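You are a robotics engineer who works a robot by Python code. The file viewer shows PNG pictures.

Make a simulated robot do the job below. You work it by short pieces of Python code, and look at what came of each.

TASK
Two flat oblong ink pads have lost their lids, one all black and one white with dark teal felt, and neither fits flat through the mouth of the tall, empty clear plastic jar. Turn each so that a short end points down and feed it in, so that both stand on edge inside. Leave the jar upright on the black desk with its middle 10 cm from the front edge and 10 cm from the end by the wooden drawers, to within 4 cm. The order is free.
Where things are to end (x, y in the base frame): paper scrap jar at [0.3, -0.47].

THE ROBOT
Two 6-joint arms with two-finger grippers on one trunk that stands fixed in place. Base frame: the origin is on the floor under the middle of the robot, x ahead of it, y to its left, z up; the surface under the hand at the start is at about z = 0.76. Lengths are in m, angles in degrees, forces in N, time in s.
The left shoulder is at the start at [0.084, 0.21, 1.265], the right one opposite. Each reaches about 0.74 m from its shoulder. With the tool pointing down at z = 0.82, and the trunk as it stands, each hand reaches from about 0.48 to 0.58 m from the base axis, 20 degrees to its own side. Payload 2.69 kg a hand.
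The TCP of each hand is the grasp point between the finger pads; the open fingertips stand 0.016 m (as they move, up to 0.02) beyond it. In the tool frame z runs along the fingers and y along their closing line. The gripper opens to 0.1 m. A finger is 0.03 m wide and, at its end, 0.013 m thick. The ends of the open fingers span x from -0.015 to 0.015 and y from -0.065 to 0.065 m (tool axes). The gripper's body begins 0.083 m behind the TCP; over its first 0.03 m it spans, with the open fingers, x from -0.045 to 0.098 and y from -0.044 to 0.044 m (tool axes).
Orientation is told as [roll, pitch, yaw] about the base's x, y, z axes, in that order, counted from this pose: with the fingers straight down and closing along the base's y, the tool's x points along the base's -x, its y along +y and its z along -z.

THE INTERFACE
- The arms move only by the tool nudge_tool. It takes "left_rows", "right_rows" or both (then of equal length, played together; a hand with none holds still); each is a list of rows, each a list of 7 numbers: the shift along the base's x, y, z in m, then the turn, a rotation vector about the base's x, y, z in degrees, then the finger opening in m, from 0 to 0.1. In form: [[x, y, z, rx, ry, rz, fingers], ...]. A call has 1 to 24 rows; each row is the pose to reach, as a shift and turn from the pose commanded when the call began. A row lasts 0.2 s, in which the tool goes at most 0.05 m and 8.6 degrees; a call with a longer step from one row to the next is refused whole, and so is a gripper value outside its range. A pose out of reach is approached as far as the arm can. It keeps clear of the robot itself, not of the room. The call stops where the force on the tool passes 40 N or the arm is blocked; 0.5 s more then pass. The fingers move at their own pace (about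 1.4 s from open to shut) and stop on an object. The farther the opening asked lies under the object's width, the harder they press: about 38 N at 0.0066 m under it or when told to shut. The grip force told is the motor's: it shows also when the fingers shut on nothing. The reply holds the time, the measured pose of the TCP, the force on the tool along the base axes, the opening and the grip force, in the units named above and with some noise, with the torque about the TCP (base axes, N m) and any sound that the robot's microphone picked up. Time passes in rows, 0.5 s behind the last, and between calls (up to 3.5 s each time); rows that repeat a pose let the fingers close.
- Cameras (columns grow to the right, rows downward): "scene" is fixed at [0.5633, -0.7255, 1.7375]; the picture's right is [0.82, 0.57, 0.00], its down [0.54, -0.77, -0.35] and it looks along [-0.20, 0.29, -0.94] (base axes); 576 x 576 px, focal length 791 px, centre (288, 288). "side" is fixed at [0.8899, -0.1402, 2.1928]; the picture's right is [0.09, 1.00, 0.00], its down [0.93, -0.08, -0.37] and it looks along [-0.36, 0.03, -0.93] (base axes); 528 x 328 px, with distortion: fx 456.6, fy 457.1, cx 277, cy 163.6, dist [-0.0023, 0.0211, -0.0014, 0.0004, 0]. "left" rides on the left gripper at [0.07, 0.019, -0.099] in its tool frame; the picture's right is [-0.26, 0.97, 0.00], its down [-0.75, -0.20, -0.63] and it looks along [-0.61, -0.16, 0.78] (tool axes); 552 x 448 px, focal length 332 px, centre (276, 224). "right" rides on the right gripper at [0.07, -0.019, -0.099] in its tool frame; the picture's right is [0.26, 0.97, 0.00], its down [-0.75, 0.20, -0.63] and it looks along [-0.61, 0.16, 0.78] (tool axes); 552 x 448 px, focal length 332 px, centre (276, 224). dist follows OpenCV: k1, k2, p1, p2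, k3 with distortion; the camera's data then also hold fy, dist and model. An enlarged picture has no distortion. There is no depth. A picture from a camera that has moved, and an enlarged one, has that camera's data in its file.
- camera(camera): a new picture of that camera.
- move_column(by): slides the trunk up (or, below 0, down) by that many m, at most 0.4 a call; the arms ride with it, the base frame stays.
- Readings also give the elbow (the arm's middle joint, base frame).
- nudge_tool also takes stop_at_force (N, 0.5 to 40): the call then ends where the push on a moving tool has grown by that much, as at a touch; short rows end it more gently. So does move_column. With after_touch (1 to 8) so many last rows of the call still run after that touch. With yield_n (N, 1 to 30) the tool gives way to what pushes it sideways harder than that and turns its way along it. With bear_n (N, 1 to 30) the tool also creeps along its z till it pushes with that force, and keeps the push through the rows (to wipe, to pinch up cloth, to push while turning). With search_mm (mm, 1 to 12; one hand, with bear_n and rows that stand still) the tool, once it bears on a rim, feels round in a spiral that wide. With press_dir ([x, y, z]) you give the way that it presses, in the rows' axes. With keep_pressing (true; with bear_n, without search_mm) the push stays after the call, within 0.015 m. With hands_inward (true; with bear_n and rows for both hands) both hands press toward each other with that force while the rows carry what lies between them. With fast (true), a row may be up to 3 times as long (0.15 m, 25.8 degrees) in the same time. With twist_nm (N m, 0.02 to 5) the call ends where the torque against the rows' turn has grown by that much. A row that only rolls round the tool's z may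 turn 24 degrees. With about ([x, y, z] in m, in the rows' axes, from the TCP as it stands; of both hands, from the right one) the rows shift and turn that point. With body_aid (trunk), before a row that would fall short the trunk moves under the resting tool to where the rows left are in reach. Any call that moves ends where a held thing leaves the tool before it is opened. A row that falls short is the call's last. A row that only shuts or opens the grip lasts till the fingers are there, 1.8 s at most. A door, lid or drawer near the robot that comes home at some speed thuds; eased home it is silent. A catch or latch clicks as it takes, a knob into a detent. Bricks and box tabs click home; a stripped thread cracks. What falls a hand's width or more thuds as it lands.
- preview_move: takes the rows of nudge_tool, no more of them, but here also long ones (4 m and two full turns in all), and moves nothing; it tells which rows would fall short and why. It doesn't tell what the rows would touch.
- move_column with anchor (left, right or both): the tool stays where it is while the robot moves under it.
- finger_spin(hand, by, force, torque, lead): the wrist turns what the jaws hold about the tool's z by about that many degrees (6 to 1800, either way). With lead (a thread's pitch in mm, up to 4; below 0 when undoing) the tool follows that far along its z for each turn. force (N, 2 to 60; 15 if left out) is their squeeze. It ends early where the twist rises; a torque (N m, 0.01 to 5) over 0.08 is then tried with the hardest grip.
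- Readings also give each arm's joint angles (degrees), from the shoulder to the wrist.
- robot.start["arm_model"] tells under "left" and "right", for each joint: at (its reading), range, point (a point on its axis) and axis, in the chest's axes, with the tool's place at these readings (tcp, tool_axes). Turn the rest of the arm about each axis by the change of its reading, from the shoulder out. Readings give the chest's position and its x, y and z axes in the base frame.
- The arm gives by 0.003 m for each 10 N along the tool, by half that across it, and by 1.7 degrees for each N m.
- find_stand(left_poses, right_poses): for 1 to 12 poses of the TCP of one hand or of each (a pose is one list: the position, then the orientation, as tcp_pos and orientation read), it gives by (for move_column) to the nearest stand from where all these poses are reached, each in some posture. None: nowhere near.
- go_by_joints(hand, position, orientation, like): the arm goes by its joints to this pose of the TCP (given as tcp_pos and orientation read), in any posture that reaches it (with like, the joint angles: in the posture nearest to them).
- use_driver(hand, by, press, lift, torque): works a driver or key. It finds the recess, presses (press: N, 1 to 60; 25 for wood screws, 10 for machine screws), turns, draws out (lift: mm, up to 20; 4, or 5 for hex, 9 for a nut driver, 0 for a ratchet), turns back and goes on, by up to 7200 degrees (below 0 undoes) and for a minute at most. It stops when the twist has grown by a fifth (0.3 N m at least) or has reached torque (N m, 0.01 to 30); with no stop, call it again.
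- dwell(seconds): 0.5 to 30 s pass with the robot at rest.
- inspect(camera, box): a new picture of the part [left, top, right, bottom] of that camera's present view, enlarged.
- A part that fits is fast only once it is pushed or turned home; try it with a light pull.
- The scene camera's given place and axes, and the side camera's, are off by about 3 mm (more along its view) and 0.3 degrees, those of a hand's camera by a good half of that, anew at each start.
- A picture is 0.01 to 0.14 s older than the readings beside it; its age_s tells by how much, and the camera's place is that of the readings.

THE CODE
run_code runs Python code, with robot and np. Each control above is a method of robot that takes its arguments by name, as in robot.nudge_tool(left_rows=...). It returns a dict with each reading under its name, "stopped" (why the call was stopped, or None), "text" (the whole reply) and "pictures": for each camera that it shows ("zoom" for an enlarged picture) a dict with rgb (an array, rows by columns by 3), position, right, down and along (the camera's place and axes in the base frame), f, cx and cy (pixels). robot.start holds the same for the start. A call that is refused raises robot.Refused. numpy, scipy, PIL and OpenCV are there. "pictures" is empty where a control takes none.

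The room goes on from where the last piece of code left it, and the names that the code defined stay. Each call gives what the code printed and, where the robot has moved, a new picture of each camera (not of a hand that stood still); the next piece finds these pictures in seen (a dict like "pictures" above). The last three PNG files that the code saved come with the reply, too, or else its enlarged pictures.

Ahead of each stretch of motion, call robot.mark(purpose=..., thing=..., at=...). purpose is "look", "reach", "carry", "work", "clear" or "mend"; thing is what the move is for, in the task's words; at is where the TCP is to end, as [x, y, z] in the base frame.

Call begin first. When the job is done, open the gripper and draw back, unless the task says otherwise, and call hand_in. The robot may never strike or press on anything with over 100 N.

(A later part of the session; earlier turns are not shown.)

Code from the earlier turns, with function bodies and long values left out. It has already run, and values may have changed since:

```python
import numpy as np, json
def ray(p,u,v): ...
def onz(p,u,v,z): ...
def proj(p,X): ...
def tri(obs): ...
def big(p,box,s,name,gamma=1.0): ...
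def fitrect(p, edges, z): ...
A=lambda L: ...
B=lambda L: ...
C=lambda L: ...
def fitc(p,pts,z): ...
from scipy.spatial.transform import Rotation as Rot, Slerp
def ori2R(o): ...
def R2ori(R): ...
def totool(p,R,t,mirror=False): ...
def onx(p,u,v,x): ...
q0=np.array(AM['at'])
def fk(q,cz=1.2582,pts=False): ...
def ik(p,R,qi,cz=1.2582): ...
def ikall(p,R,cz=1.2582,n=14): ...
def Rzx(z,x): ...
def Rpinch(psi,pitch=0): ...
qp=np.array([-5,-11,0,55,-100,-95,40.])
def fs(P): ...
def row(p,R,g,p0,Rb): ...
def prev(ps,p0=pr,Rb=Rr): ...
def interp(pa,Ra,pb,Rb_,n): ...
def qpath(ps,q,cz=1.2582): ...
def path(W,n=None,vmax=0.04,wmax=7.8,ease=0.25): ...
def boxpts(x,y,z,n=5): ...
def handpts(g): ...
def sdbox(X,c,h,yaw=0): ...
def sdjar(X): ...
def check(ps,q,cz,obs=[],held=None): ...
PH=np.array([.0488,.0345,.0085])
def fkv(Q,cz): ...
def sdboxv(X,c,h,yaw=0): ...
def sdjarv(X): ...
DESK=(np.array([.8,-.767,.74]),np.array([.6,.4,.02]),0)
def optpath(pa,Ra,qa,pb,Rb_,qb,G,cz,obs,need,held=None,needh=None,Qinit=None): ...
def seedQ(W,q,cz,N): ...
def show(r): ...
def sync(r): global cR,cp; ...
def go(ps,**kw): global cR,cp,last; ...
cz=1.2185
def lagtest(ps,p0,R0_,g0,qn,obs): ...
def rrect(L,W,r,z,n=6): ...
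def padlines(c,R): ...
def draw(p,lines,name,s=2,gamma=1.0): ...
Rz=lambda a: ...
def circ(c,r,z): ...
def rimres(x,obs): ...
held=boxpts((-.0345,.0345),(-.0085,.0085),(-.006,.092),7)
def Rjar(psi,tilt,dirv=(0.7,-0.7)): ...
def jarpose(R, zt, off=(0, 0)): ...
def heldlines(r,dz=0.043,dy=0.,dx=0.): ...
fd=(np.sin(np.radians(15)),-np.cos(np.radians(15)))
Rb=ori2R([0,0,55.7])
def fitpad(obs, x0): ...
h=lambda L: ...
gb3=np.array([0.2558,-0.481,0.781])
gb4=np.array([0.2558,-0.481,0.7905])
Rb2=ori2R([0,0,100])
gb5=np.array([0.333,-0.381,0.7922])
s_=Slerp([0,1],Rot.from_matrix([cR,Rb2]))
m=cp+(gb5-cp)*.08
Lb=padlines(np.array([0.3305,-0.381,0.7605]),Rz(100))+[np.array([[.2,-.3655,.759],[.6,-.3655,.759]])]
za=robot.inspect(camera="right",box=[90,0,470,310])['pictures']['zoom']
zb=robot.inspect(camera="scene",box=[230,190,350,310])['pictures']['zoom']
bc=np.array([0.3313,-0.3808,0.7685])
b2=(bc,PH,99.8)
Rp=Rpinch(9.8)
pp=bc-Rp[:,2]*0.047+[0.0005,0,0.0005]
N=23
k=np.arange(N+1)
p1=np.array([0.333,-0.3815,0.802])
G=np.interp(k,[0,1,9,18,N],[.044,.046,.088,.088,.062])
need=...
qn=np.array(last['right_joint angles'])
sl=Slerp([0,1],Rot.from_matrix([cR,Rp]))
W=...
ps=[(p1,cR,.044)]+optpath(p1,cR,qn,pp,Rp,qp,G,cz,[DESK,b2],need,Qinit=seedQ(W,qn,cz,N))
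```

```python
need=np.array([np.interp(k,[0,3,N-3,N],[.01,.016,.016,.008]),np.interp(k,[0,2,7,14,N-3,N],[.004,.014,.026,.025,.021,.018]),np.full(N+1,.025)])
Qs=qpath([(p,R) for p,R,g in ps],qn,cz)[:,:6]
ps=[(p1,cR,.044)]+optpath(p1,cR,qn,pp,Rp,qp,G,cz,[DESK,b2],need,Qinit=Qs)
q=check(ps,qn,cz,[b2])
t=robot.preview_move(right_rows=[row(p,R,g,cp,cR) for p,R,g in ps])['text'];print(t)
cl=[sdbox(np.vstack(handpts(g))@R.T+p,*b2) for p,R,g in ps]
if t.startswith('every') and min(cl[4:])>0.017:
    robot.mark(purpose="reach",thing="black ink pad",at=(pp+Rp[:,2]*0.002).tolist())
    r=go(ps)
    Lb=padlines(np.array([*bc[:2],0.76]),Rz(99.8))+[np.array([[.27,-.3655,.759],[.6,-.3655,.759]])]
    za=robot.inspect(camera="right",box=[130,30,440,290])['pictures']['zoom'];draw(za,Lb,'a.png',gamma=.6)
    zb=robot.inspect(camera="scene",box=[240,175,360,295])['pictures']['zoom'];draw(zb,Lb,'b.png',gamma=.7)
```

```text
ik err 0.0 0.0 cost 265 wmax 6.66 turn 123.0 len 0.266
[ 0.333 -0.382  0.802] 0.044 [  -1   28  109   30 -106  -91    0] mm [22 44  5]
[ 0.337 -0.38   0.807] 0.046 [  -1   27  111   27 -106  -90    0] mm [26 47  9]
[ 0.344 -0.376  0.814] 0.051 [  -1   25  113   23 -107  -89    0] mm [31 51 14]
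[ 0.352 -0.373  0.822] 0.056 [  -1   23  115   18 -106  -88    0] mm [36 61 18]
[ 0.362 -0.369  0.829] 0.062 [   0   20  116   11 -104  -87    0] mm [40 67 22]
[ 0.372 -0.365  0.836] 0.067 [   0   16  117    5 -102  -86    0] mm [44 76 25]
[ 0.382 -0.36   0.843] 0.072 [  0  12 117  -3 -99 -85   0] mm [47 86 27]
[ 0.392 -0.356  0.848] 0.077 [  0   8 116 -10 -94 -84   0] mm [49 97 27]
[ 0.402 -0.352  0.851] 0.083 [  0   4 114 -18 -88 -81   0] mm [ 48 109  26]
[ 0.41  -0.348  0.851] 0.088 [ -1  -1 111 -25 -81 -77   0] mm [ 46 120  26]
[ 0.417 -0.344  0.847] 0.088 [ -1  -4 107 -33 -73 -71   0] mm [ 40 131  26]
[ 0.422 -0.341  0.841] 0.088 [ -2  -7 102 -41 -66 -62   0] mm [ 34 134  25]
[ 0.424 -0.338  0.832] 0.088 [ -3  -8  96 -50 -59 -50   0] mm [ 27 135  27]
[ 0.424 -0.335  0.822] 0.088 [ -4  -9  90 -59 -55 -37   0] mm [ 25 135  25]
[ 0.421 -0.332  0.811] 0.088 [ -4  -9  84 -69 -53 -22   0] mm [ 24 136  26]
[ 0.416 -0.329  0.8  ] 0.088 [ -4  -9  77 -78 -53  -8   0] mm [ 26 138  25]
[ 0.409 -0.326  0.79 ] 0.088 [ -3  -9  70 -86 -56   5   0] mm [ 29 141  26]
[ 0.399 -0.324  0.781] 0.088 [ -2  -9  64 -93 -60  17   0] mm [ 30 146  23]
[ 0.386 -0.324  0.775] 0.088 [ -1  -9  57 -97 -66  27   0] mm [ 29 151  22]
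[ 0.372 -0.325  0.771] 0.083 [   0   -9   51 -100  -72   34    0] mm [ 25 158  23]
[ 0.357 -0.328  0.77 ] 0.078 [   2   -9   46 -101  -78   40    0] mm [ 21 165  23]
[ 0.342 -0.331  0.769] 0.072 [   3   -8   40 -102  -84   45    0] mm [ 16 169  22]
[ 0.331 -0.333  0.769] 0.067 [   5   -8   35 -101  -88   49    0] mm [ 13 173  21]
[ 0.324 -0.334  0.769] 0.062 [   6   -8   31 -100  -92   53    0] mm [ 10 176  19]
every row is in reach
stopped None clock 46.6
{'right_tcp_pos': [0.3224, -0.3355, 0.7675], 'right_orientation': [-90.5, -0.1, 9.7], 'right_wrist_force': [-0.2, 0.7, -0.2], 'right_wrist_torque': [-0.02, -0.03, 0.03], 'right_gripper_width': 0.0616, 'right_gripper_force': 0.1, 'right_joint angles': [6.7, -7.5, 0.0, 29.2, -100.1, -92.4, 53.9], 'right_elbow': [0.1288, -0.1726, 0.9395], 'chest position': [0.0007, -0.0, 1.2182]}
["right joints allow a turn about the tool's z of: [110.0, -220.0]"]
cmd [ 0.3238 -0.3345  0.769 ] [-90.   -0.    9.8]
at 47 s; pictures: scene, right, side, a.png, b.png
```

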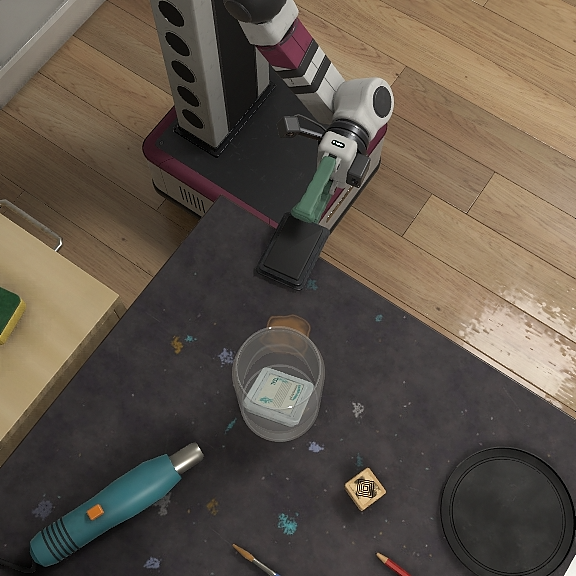

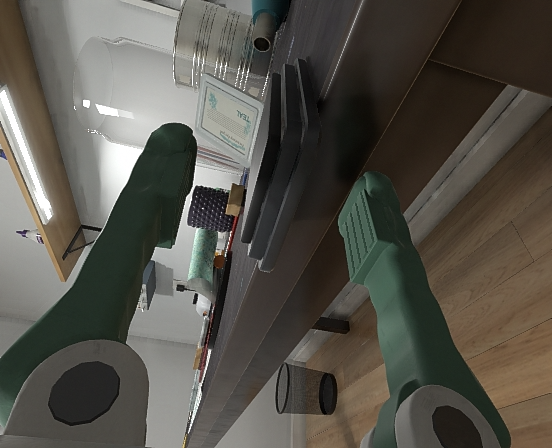

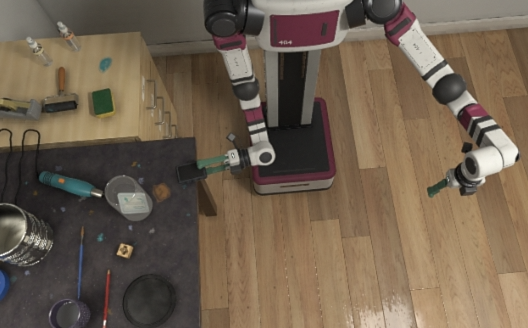

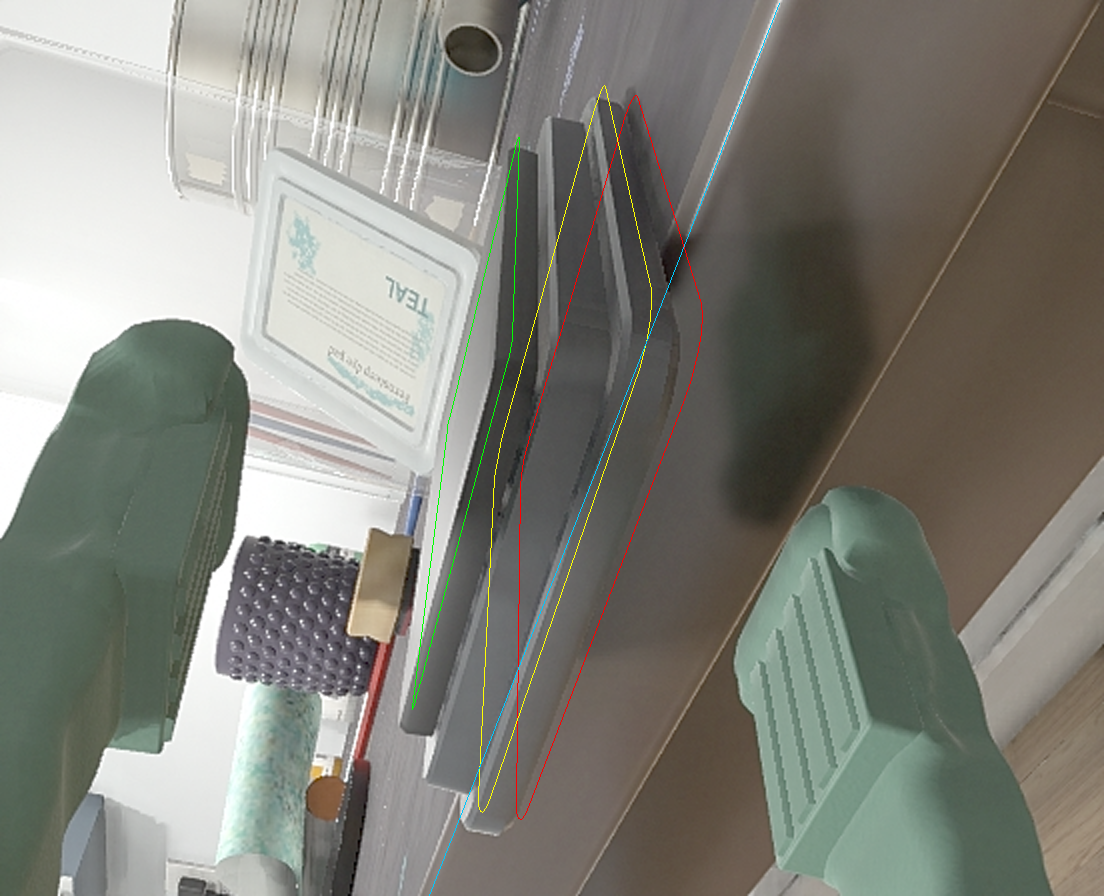

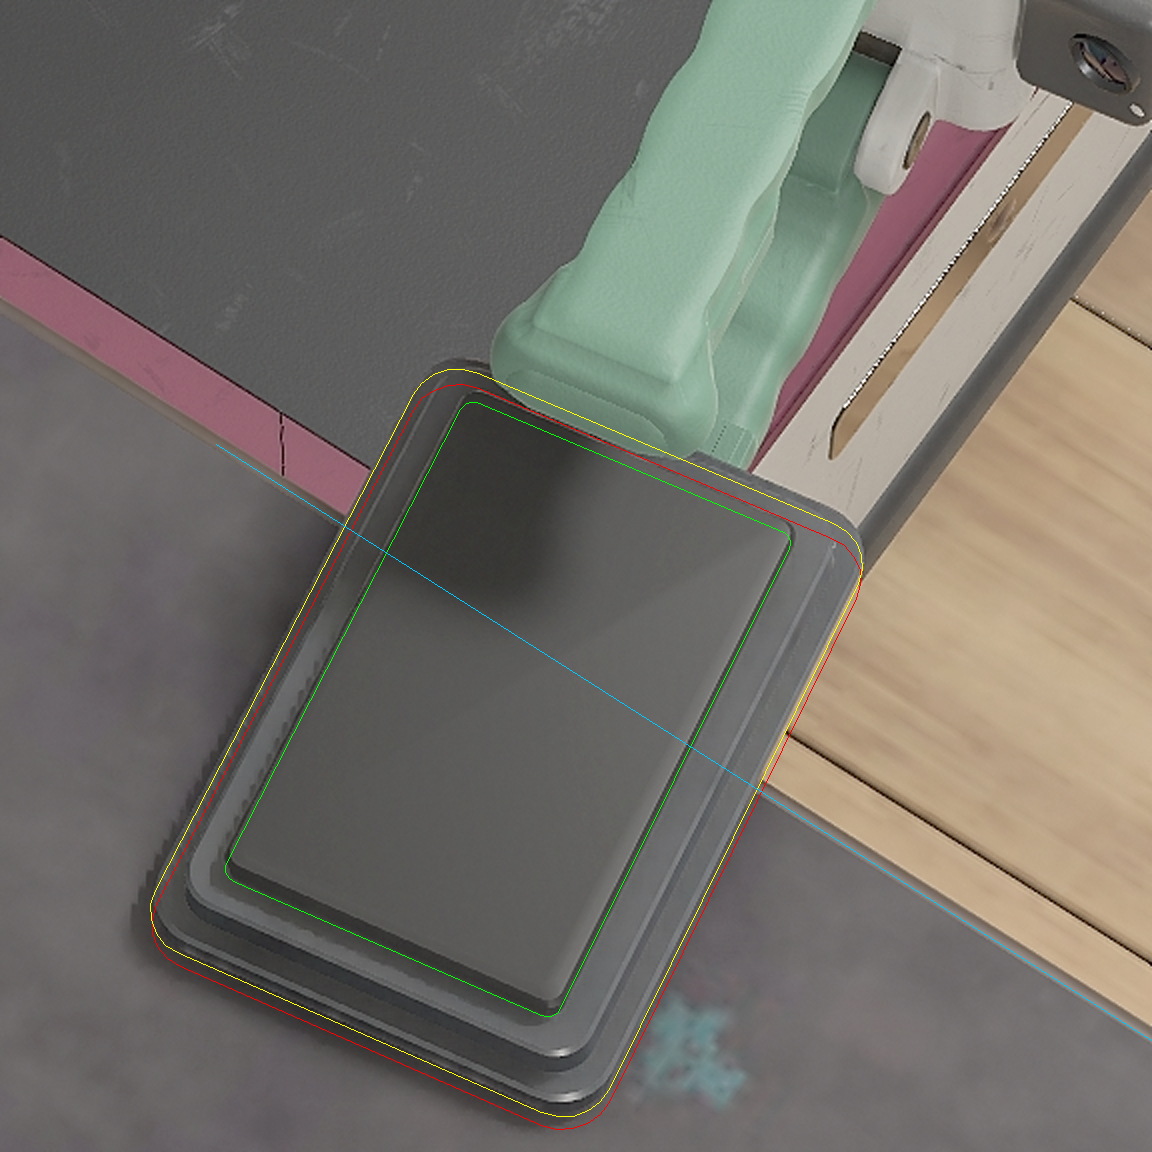

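```python
pg=cp+Rp[:,2]*0.001+[0.0005,0,0.0005]
r=go([(pg,cR,.046),(pg,cR,0.0)])
JC=np.array([0.4338,-0.5582]);JH=0.934
Rt=Rjar(15,6);pt=jarpose(Rt,0.108)
qn=np.array(last['right_joint angles']);N=24;k=np.arange(N+1)
sl=Slerp([0,1],Rot.from_matrix([cR,Rt]))
W=[(cp,cR,0),(cp+[0.002,0.002,.035],sl(.04).as_matrix(),0),([0.37,-0.39,0.92],sl(.45).as_matrix(),0),([0.41,-0.49,1.04],sl(.85).as_matrix(),0),(pt,Rt,0)]
need=np.array([np.interp(k,[0,1,2,3,5,N],[.004,.009,.011,.015,.02,.02]),np.full(N+1,.02)])
needh=np.array([np.interp(k,[0,1,2,5,N],[0,.005,.013,.04,.04]),np.interp(k,[0,N-10,N-4,N],[.035,.035,.026,.013])])
ps=optpath(cp,cR,qn,pt,Rt,q0,np.full(N+1,.016),cz,[DESK],need,held,needh,Qinit=seedQ(W,qn,cz,N))
q=check(ps,qn,cz,[],held)
ps=[(p,R,0.0) for p,R,g in ps]
print(robot.preview_move(right_rows=[row(p,R,g,cp,cR) for p,R,g in ps])['text'])
```

```text
stopped None clock 48.0
{'right_tcp_pos': [0.3241, -0.3353, 0.7689], 'right_orientation': [-90.6, -0.1, 9.7], 'right_wrist_force': [0.1, -0.6, -0.4], 'right_wrist_torque': [0.0, 0.0, -0.01], 'right_gripper_width': 0.0163, 'right_gripper_force': 33.9, 'right_joint angles': [6.9, -7.4, 0.0, 29.1, -100.0, -92.4, 53.8], 'right_elbow': [0.1307, -0.1731, 0.9371], 'chest position': [0.0009, -0.0001, 1.2182]}
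["right joints allow a turn about the tool's z of: [120.0, -220.0]"]
cmd [ 0.3245 -0.3355  0.7695] [-90.   -0.    9.8]
ik err 0.0 0.0 cost 414 wmax 6.0 turn 100.0 len 0.425
[ 0.328 -0.335  0.777] 0.016 [   4   -8   37 -100  -90   49    0] mm [ 10 173   6  99]
[ 0.334 -0.336  0.788] 0.016 [  3  -9  44 -99 -88  44   0] mm [ 11 170  13  96]
[ 0.341 -0.34   0.801] 0.016 [  1  -9  52 -98 -85  39   0] mm [ 16 162  22  89]
[ 0.349 -0.346  0.815] 0.016 [  0  -9  60 -95 -83  33   0] mm [ 28 153  31  81]
[ 0.358 -0.353  0.83 ] 0.016 [  0  -9  68 -92 -80  27   0] mm [ 42 143  40  73]
[ 0.366 -0.359  0.847] 0.016 [ -1  -9  76 -87 -78  20   0] mm [ 56 133  50  66]
[ 0.374 -0.366  0.863] 0.016 [  0  -9  83 -80 -77  12   0] mm [ 72 123  59  60]
[ 0.381 -0.373  0.88 ] 0.016 [  0  -8  91 -73 -77   5   0] mm [ 88 114  69  54]
[ 0.388 -0.379  0.898] 0.016 [  2  -7  99 -65 -79  -3   0] mm [104 106  78  50]
[ 0.395 -0.386  0.915] 0.016 [  3  -4 106 -55 -83  -9   0] mm [121 101  89  45]
[ 0.402 -0.393  0.933] 0.016 [  5   1 113 -45 -89 -14   0] mm [138  92 100  42]
[ 0.408 -0.4    0.95 ] 0.016 [  7   7 119 -34 -96 -15   0] mm [156  85 112  38]
[ 0.414 -0.407  0.968] 0.016 [   9   15  124  -22 -103  -13    0] mm [174  80 125  36]
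[ 0.419 -0.414  0.985] 0.016 [  10   24  128   -8 -109   -8    0] mm [191  80 139  35]
[ 0.424 -0.421  1.002] 0.016 [  11   34  130    7 -112   -1    0] mm [209  83 153  37]
[ 0.427 -0.429  1.018] 0.016 [  12   44  131   21 -113    7    0] mm [225  89 167  34]
[ 0.43  -0.438  1.033] 0.016 [  14   53  129   35 -113   13    0] mm [241  96 179  30]
[ 0.431 -0.45   1.044] 0.016 [  17   61  125   46 -112   15    0] mm [254 101 190  29]
[ 0.431 -0.466  1.052] 0.016 [  19   66  120   55 -110   13    0] mm [262 102 196  28]
[ 0.43  -0.485  1.054] 0.016 [  21   69  113   60 -110    9    0] mm [267 100 199  26]
[ 0.429 -0.505  1.053] 0.016 [  22   70  105   63 -110    4    0] mm [267  96 198  23]
[ 0.428 -0.524  1.049] 0.016 [  25   70   98   64 -110   -3    0] mm [264  90 194  21]
[ 0.426 -0.54   1.045] 0.016 [  27   69   90   64 -111   -8    0] mm [261  86 190  17]
[ 0.426 -0.55   1.041] 0.016 [  29   68   85   63 -112  -13    0] mm [259  84 187  14]
every row is in reach
at 48 s; pictures: scene, right, side
```

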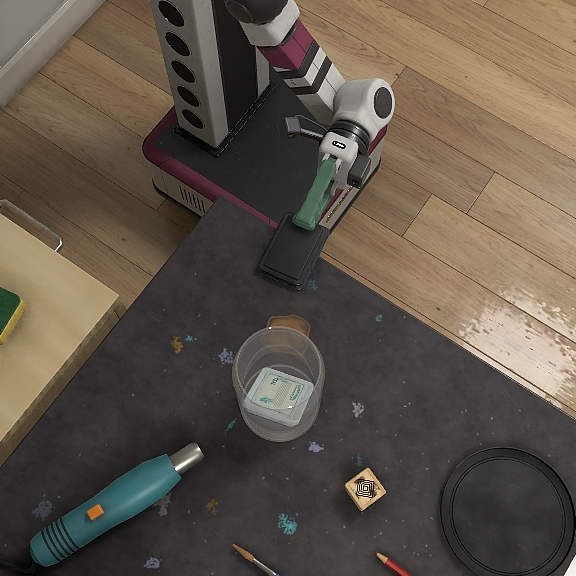

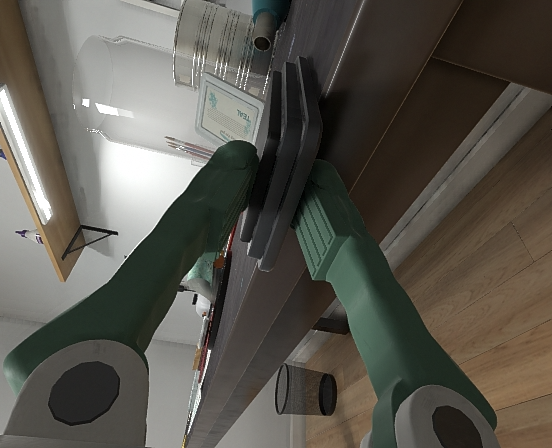

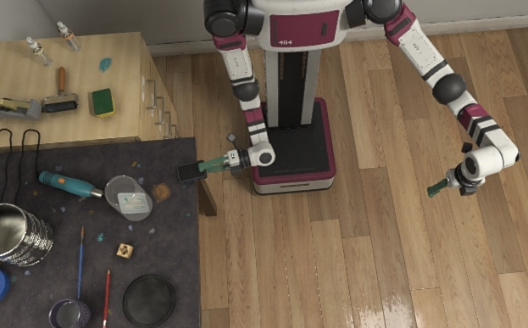

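```python
robot.mark(purpose="carry",thing="black ink pad",at=[0.4322,-0.552,0.895])
r=go(ps)
L=heldlines(last,dz=.044)+[circ(JC,.045,.934)]
za=robot.inspect(camera="right",box=[170,0,390,180])['pictures']['zoom'];draw(za,L,'a.png',gamma=.7)
zb=robot.inspect(camera="scene",box=[210,300,350,440])['pictures']['zoom'];draw(zb,L,'b.png')
```

```text
stopped None clock 53.3
{'right_tcp_pos': [0.4245, -0.5485, 1.0405], 'right_orientation': [-5.8, -2.8, 14.8], 'right_wrist_force': [0.6, -0.3, -1.7], 'right_wrist_torque': [-0.03, 0.03, -0.04], 'right_gripper_width': 0.0163, 'right_gripper_force': 37.3, 'right_joint angles': [28.1, 68.2, 0.0, 86.3, 62.9, -111.6, -11.9], 'right_elbow': [0.1905, -0.4685, 1.1482], 'chest position': [0.001, -0.0003, 1.2182]}
["right joints allow a turn about the tool's z of: [180.0, -160.0]"]
cmd [ 0.4258 -0.5502  1.0414] [-5.2 -3.  15.1]
at 53 s; pictures: scene, right, side, a.png, b.png
```

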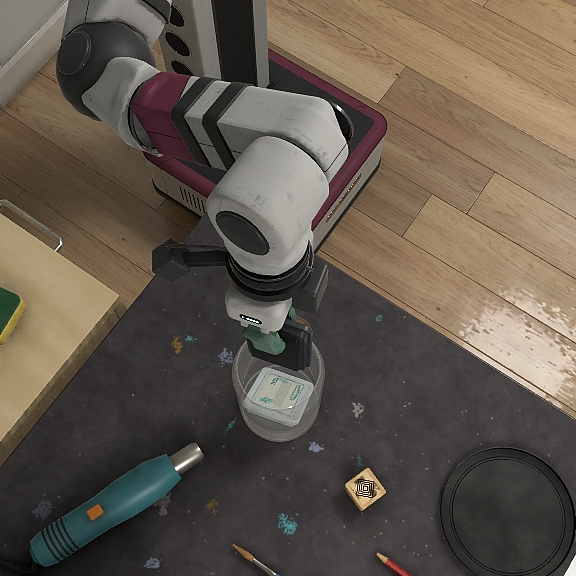

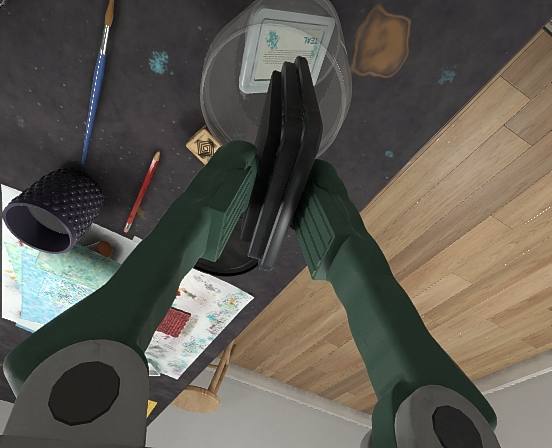

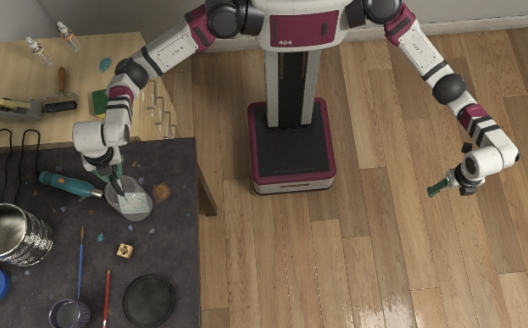

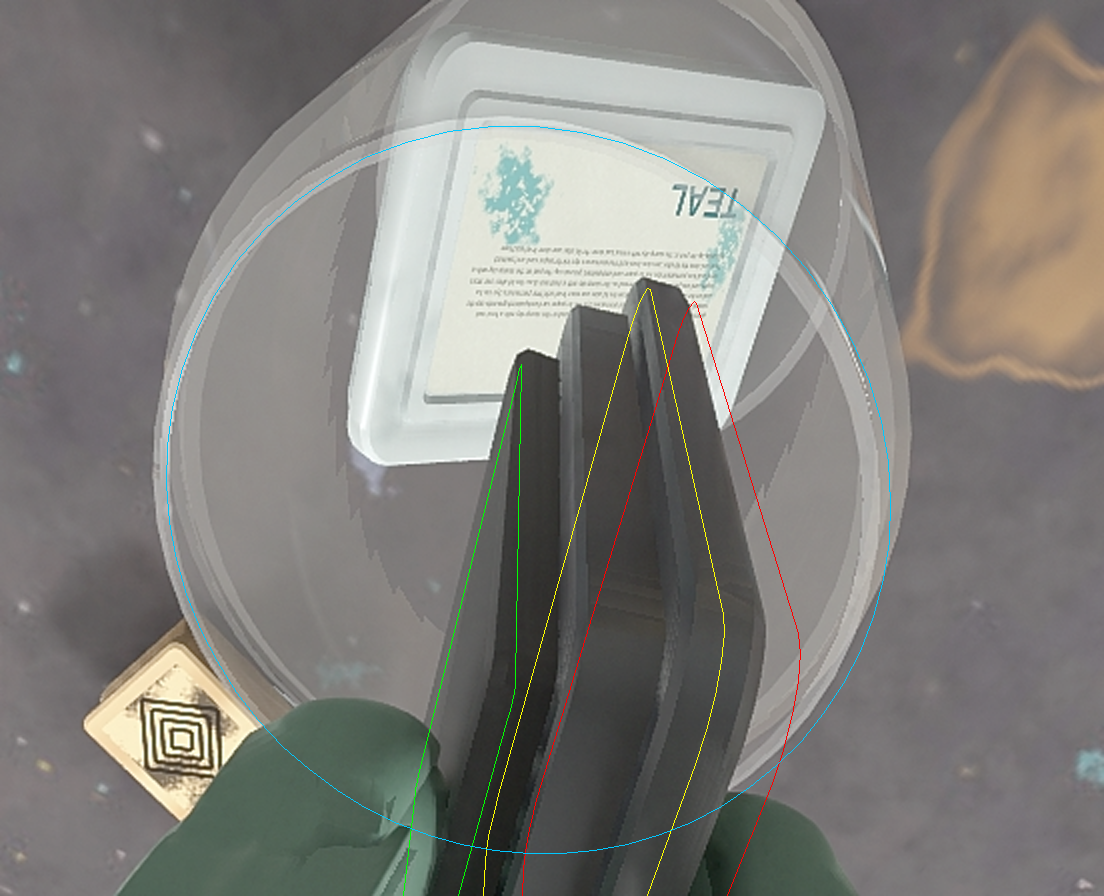

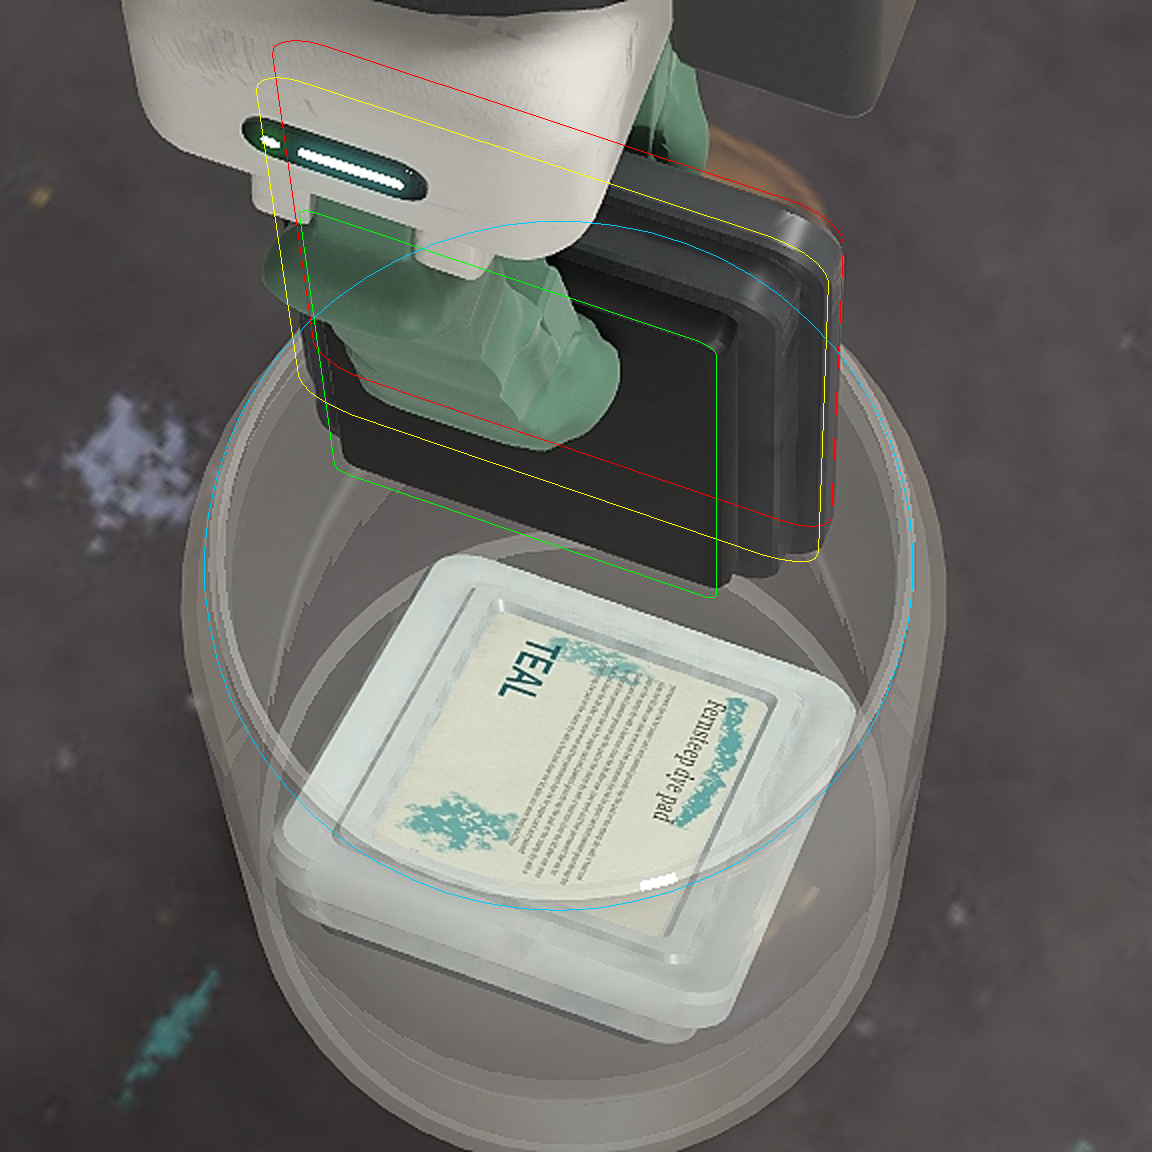

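```python
fdv=np.array(fd)
Ra=Rjar(15,4.3);Rb_=Rjar(15,-2,fd);Rc=Rjar(15,-8.7,fd)
ps=path([(cp,cR,0),(jarpose(Ra,0.08),Ra,0),(jarpose(Rb_,0.02,-fdv*.001),Rb_,0),(jarpose(Rc,-0.039,-fdv*.0025),Rc,0)],vmax=0.014,ease=.3)
qn=np.array(last['right_joint angles'])
q=check([(p,R,.016) for p,R,g in ps],qn,cz,[],held)
t=robot.preview_move(right_rows=[row(p,R,g,cp,cR) for p,R,g in ps])['text'];print(t)
if t.startswith('every'):
    r=go(ps)
    za=robot.inspect(camera="right",box=[150,0,420,220])['pictures']['zoom']
    zc=robot.inspect(camera="side",box=[70,155,180,225])['pictures']['zoom']
```

```text
[ 0.426 -0.55   1.04 ] 0.016 [  29   68   85   63 -112  -13    0] mm [257  82 186  13]
[ 0.427 -0.551  1.036] 0.016 [  29   67   84   62 -112  -14    0] mm [253  79 182  10]
[ 0.428 -0.552  1.029] 0.016 [  29   66   83   61 -111  -15    0] mm [247  72 175   7]
[ 0.429 -0.553  1.02 ] 0.016 [  30   65   81   60 -111  -16    0] mm [238  63 166   7]
[ 0.43  -0.555  1.008] 0.016 [  30   63   78   58 -110  -18    0] mm [226  52 154   7]
[ 0.431 -0.556  0.995] 0.016 [  31   61   75   56 -110  -20    0] mm [214  40 142   7]
[ 0.433 -0.557  0.982] 0.016 [  32   60   71   54 -109  -23    0] mm [201  29 129   7]
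[ 0.433 -0.558  0.968] 0.016 [  33   58   67   53 -108  -25    0] mm [188  20 116   7]
[ 0.434 -0.558  0.955] 0.016 [  34   56   62   51 -107  -28    0] mm [175  14 103   7]
[ 0.434 -0.558  0.942] 0.016 [  35   55   58   50 -105  -30    0] mm [161  11  90   7]
[ 0.433 -0.556  0.929] 0.016 [  36   54   54   50 -104  -33    0] mm [147   9  77   6]
[ 0.433 -0.555  0.917] 0.016 [  37   53   50   49 -102  -35    0] mm [135   7  65   6]
[ 0.433 -0.553  0.908] 0.016 [  38   52   46   48 -101  -37    0] mm [125   6  55   5]
[ 0.432 -0.551  0.901] 0.016 [  39   51   43   48 -100  -38    0] mm [118   4  49   3]
[ 0.432 -0.55   0.897] 0.016 [ 40  51  41  48 -99 -39   0] mm [113   3  45   2]
[ 0.432 -0.55   0.895] 0.016 [ 40  51  40  47 -99 -39   0] mm [112   3  43   2]
every row is in reach
stopped None clock 57.0
{'right_tcp_pos': [0.4306, -0.5511, 0.8953], 'right_orientation': [8.1, 0.3, 15.2], 'right_wrist_force': [0.2, 0.3, -1.1], 'right_wrist_torque': [0.0, -0.04, -0.03], 'right_gripper_width': 0.0163, 'right_gripper_force': 37.5, 'right_joint angles': [38.7, 50.9, 0.0, 42.9, 47.6, -99.3, -38.3], 'right_elbow': [0.2527, -0.4148, 1.1065], 'chest position': [0.0011, -0.0002, 1.2182]}
["right joints allow a turn about the tool's z of: [210.0, -130.0]"]
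cmd [ 0.4316 -0.5501  0.8954] [ 8.7  0.  15. ]
at 57 s; pictures: scene, right, side, 205_zoom.png, 206_zoom.png
```

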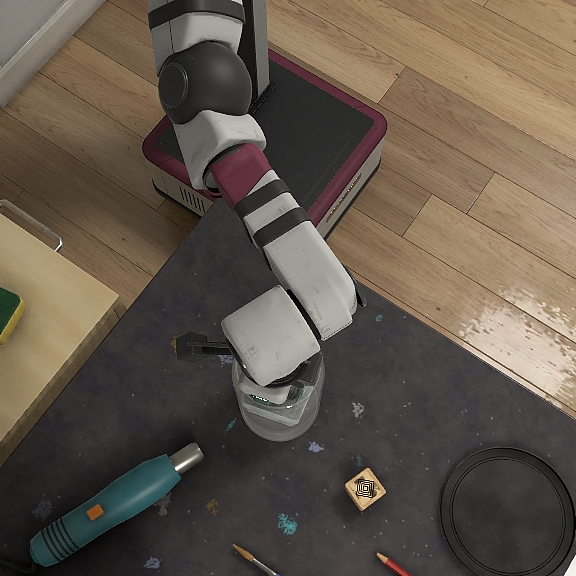

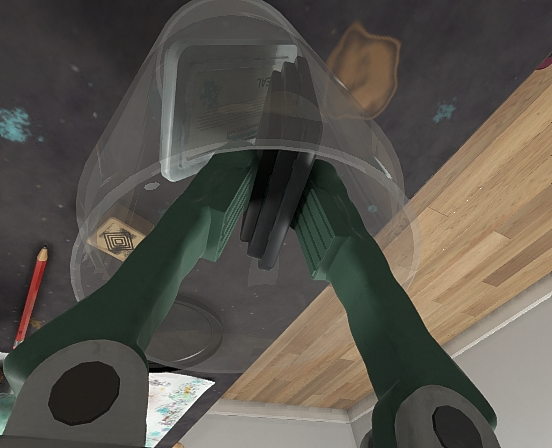

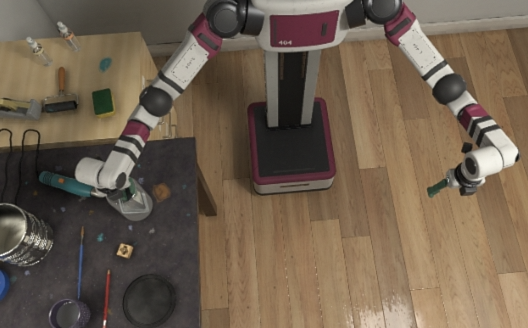

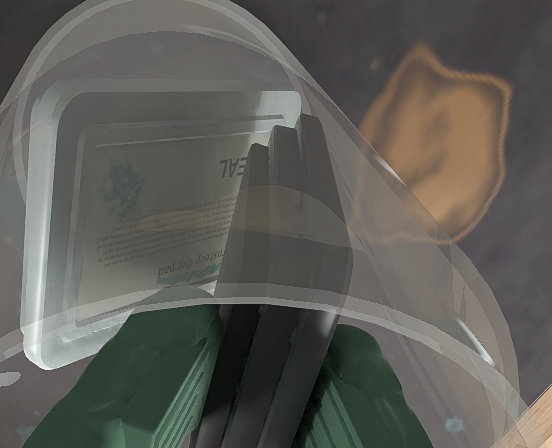

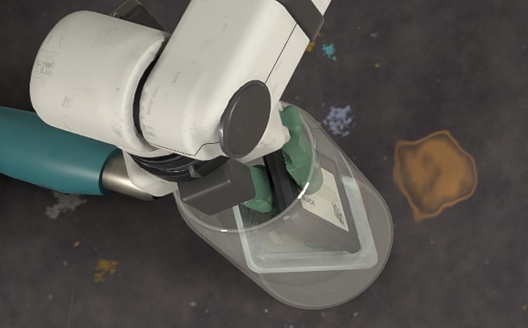

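```python
Rj=ori2R([0,0,15]);pj=np.array([*JC,0.964])
robot.mark(purpose="clear",thing="black ink pad",at=pj.tolist())
Rm_=Rjar(15,-4,fd)
ps=[(cp,cR,0.024)]+path([(cp,cR,.024),(jarpose(Rm_,-0.003,-fdv*.001),Rm_,.024),(pj,Rj,.03)],vmax=0.016,ease=.3)
q=check(ps,np.array(last['right_joint angles']),cz,[])
r=go(ps)
za=robot.inspect(camera="right",box=[150,0,420,220])['pictures']['zoom'];draw(za,[],'a.png',gamma=.6)
zb=robot.inspect(camera="scene",box=[210,310,350,450])['pictures']['zoom'];draw(zb,[],'b.png',gamma=.8)
zc=robot.inspect(camera="side",box=[85,168,175,224])['pictures']['zoom'];draw(zc,[],'c.png',gamma=.8)
```

```text
[ 0.432 -0.55   0.895] 0.024 [ 40  51  40  47 -99 -39   0] mm [111   1]
[ 0.432 -0.551  0.899] 0.024 [  39   51   42   48 -100  -39    0] mm [115   2]
[ 0.433 -0.554  0.909] 0.024 [  38   52   47   48 -101  -36    0] mm [125   4]
[ 0.433 -0.556  0.922] 0.024 [  36   53   52   49 -103  -33    0] mm [140   6]
[ 0.434 -0.557  0.936] 0.024 [  35   55   58   50 -105  -31    0] mm [155   8]
[ 0.434 -0.558  0.95 ] 0.027 [  34   56   62   51 -106  -28    0] mm [170   9]
[ 0.434 -0.558  0.961] 0.029 [  33   57   65   51 -107  -26    0] mm [180  11]
[ 0.434 -0.558  0.964] 0.03 [  33   57   66   51 -108  -26    0] mm [184  13]
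stopped None clock 59.6
{'right_tcp_pos': [0.4319, -0.5592, 0.9631], 'right_orientation': [-0.5, -0.1, 15.1], 'right_wrist_force': [-0.2, -0.2, 0.3], 'right_wrist_torque': [0.0, 0.0, 0.01], 'right_gripper_width': 0.0296, 'right_gripper_force': 0.0, 'right_joint angles': [31.8, 57.6, 0.0, 67.9, 51.7, -107.5, -25.0], 'right_elbow': [0.2177, -0.4402, 1.1135], 'chest position': [0.001, -0.0003, 1.2182]}
["right joints allow a turn about the tool's z of: [190.0, -140.0]"]
cmd [ 0.4338 -0.5582  0.964 ] [ 0.  0. 15.]
at 60 s; pictures: scene, right, side, a.png, b.png, c.png
```

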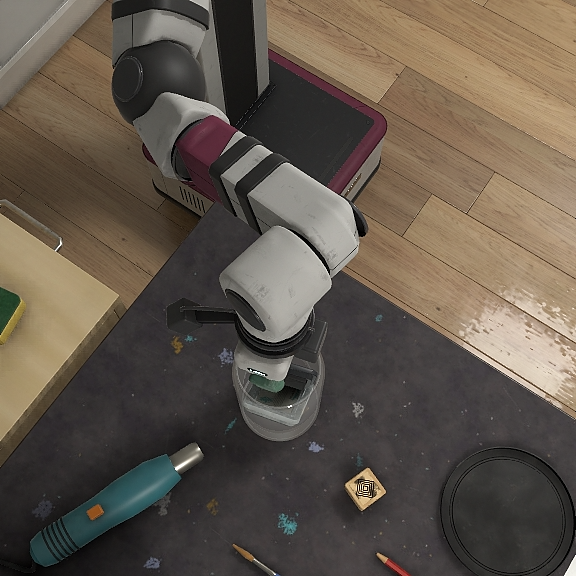

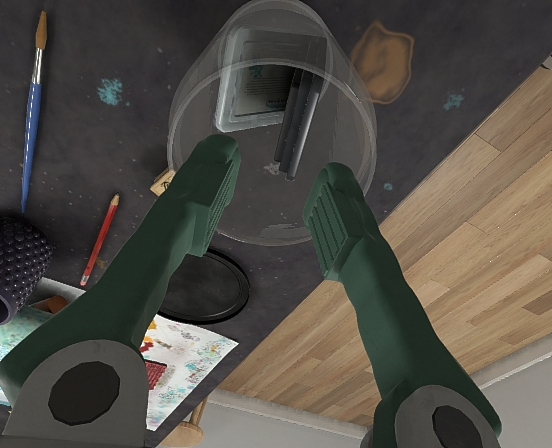

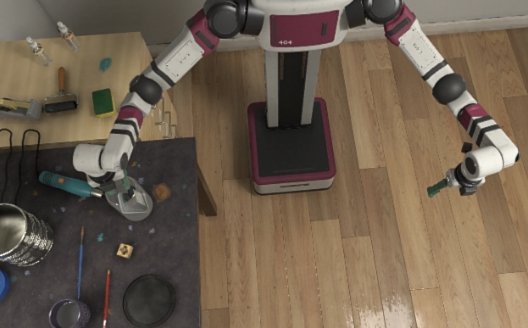

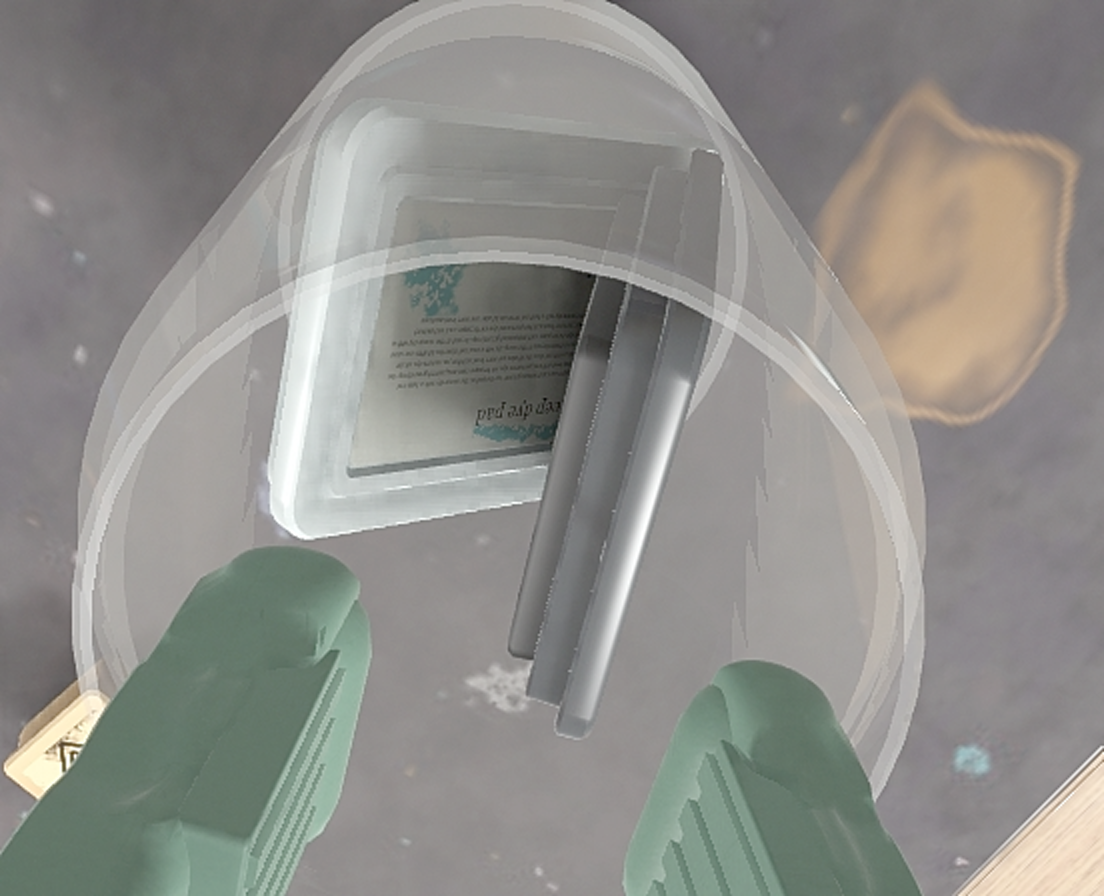

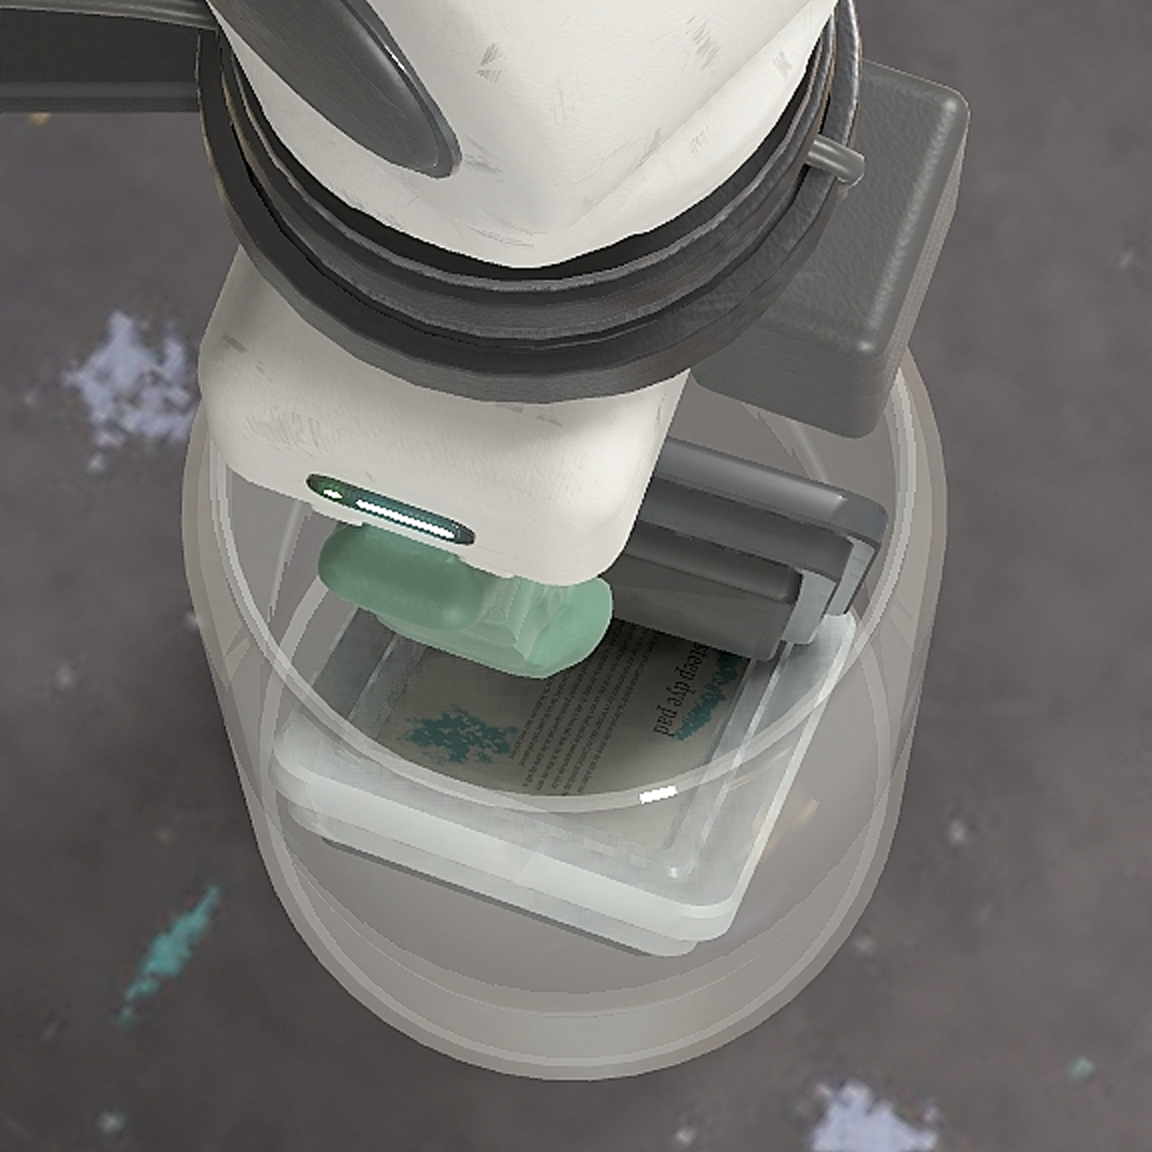

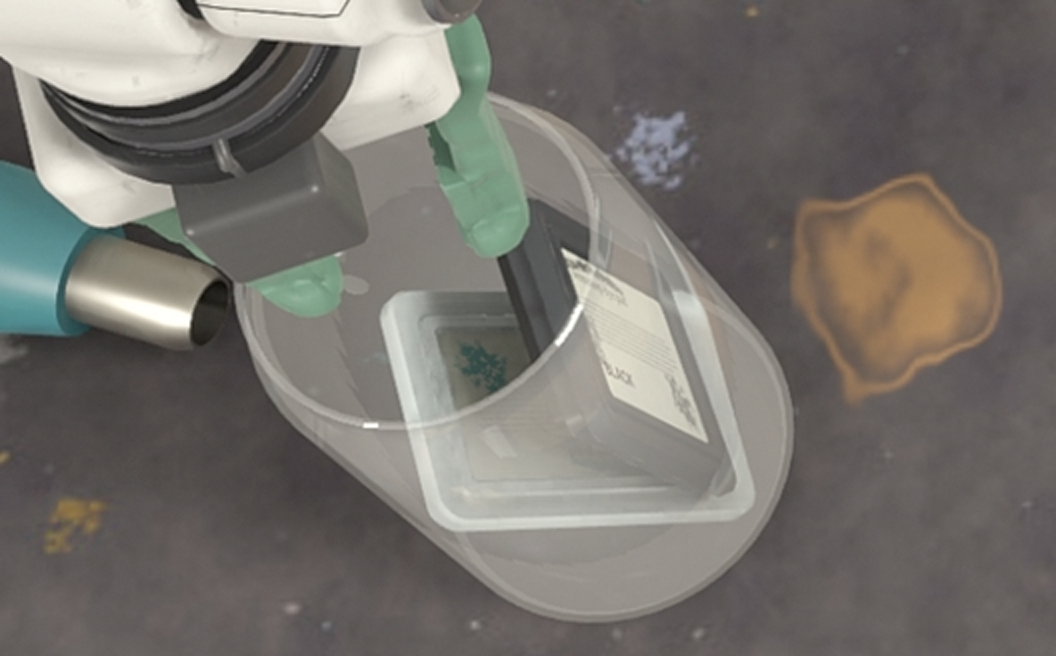

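```python
# quick 2D model of two pads in the jar, seen along their width
def sim(mu,amax,T=(3.5,0.6,3.5,1.0),dt=2e-4):
    V=np.array([[0,-.0478],[.001,-.0488],[.005,-.0488],[.0115,-.0445],[.016,-.0395],[.016,.0395],[.0115,.0445],[.005,.0488],[.001,.0488],[0,.0478]])-[.0072,0]
    wall=np.array([1,1,1,0,0,0,0,1,1,1],bool);m=.05;I=m*(.095**2+.016**2)/12;W=.035
    E=np.roll(V,-1,0)-V;Nn=np.stack([E[:,1],-E[:,0]],1);Nn/=np.linalg.norm(Nn,axis=1)[:,None]
    x=np.array([[.0035,.036,-np.radians(42)],[-.0205,.060,-np.radians(8)]]);v=np.zeros((2,3));kk=6000;cc=6;st={};out=[]
    tt=np.cumsum((0.5,)+T)
    for i in range(int(tt[-1]/dt)):
        t=i*dt;al=np.radians(np.interp(t,tt,[0,amax,amax,0,0]))
        F=np.zeros((2,3));F[:,0]=m*9.8*np.sin(al);F[:,1]=-m*9.8*np.cos(al)
        Rs=[np.array([[np.cos(a),-np.sin(a)],[np.sin(a),np.cos(a)]]) for a in x[:,2]];P=[V@Rs[b].T+x[b,:2] for b in(0,1)];C=[]
        for b in(0,1):
            for j in np.nonzero(P[b][:,1]<0)[0]:C.append(((b,j,'f'),b,None,P[b][j],(0,1.),-P[b][j,1],mu))
            for j in np.nonzero(wall&(np.abs(P[b][:,0])>W))[0]:C.append(((b,j,'w'),b,None,P[b][j],(-np.sign(P[b][j,0]),0),abs(P[b][j,0])-W,mu*1.4))
            o=1-b;L=(P[b]-x[o,:2])@Rs[o];D=L@Nn.T-(V*Nn).sum(1);dm=D.max(1)
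            for j in np.nonzero(dm<0)[0]:C.append(((b,j,'p'),b,o,P[b][j],Rs[o]@Nn[D[j].argmax()],-dm[j],mu))
        s2={}
        for key,b,o,p,n,d,u in C:
            r=p-x[b,:2];vx=v[b,0]-v[b,2]*r[1];vy=v[b,1]+v[b,2]*r[0]
            if o is not None:r2=p-x[o,:2];vx-=v[o,0]-v[o,2]*r2[1];vy-=v[o,1]+v[o,2]*r2[0]
            fn=max(0,kk*d-cc*(vx*n[0]+vy*n[1]));vt=-vx*n[1]+vy*n[0]
            ft=min(max(st.get(key,0)-kk*vt*dt,-u*fn),u*fn);s2[key]=ft
            fx=fn*n[0]-ft*n[1];fy=fn*n[1]+ft*n[0];F[b]+=(fx,fy,r[0]*fy-r[1]*fx)
            if o is not None:F[o]-=(fx,fy,r2[0]*fy-r2[1]*fx)
        st=s2;v+=F/[m,m,I]*dt;x+=v*dt
        if i%int(.35/dt)==0:out.append((round(np.degrees(al)),round(-np.degrees(x[0,2])),round(-np.degrees(x[1,2]))))
    return out
for mu in (0.15,0.22,0.3):print(mu,sim(mu,82))
def Rtilt(yaw,al): return ori2R([al,0,yaw])
qn=np.array(last['right_joint angles'])
for yaw in (-30,-45,-60,-75):
    for p in ([0.33,-0.49,0.92],[0.37,-0.49,0.92]):
        ps=interp(np.array([*JC,0.95]),cR,np.array(p),Rtilt(yaw,82),10);Q=qpath(ps,qn,cz);print(yaw,p,np.round(Q[-1]),Q[:,6].max().round(1),Q[:,4].min().round(),Q[:,4].max().round())
```

```text
0.15 [(0, 42, 8), (0, 34, 0), (5, 34, 0), (13, 33, 4), (21, 29, 29), (29, 29, 29), (37, 29, 29), (46, 29, 29), (54, 1, 1), (62, 0, 0), (70, 0, 0), (78, 0, 0), (82, 0, 0), (82, 0, 0), (75, 0, 0), (67, 0, 0), (59, 0, 0), (50, 0, 0), (42, 0, 0), (34, 0, 0), (26, 0, 0), (18, 0, 0), (9, 0, 0), (1, 0, 0), (0, 0, 0), (0, 0, 0), (0, 0, 0)]
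0.22 [(0, 42, 8), (0, 41, 0), (5, 41, 0), (13, 41, 0), (21, 41, 0), (29, 40, 7), (37, 37, 37), (46, 37, 37), (54, 37, 37), (62, 37, 37), (70, 37, 37), (78, 28, 28), (82, 0, 0), (82, 0, 0), (75, 0, 0), (67, 0, 0), (59, 0, 0), (50, 0, 0), (42, 0, 0), (34, 0, 0), (26, 0, 0), (18, 0, 0), (9, 0, 0), (1, 0, 0), (0, 0, 0), (0, 0, 0), (0, 0, 0)]
0.3 [(0, 42, 8), (0, 41, 0), (5, 41, 0), (13, 41, 0), (21, 41, 0), (29, 41, 1), (37, 41, 2), (46, 37, 37), (54, 37, 37), (62, 37, 37), (70, 37, 37), (78, 35, 35), (82, 35, 35), (82, 35, 35), (75, 35, 35), (67, 35, 35), (59, 35, 35), (50, 35, 35), (42, 35, 35), (34, 35, 35), (26, 34, 34), (18, 34, 34), (9, 34, 34), (1, 34, 34), (0, 34, 34), (0, 34, 34), (0, 34, 34)]
-30 [0.33, -0.49, 0.92] [  15.   62.   19.  137. -111.  -26.   11.] 11.4 -111.0 -102.0
-30 [0.37, -0.49, 0.92] [  20.   61.   20.  134. -107.  -23.   20.] 20.0 -107.0 -103.0
-45 [0.33, -0.49, 0.92] [ -7.  65.  47. 159. -86. -22.   0.] 0.0 -104.0 -86.0
-45 [0.37, -0.49, 0.92] [  3.  62.  39. 152. -88. -19.   0.] 0.0 -104.0 -88.0
-60 [0.33, -0.49, 0.92] [-12.  65.  53. 164. -74. -22.  27.] 27.1 -102.0 -63.0
-60 [0.37, -0.49, 0.92] [-11.  65.  59. 164. -64. -20.  12.] 11.5 -102.0 -62.0
-75 [0.33, -0.49, 0.92] [-17.  65.  65. 164. -55. -18.  64.] 63.6 -100.0 -46.0
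-75 [0.37, -0.49, 0.92] [-17.  66.  74. 164. -41. -15.  44.] 44.4 -101.0 -41.0
at 60 s; pictures: none, as the robot has not moved
```

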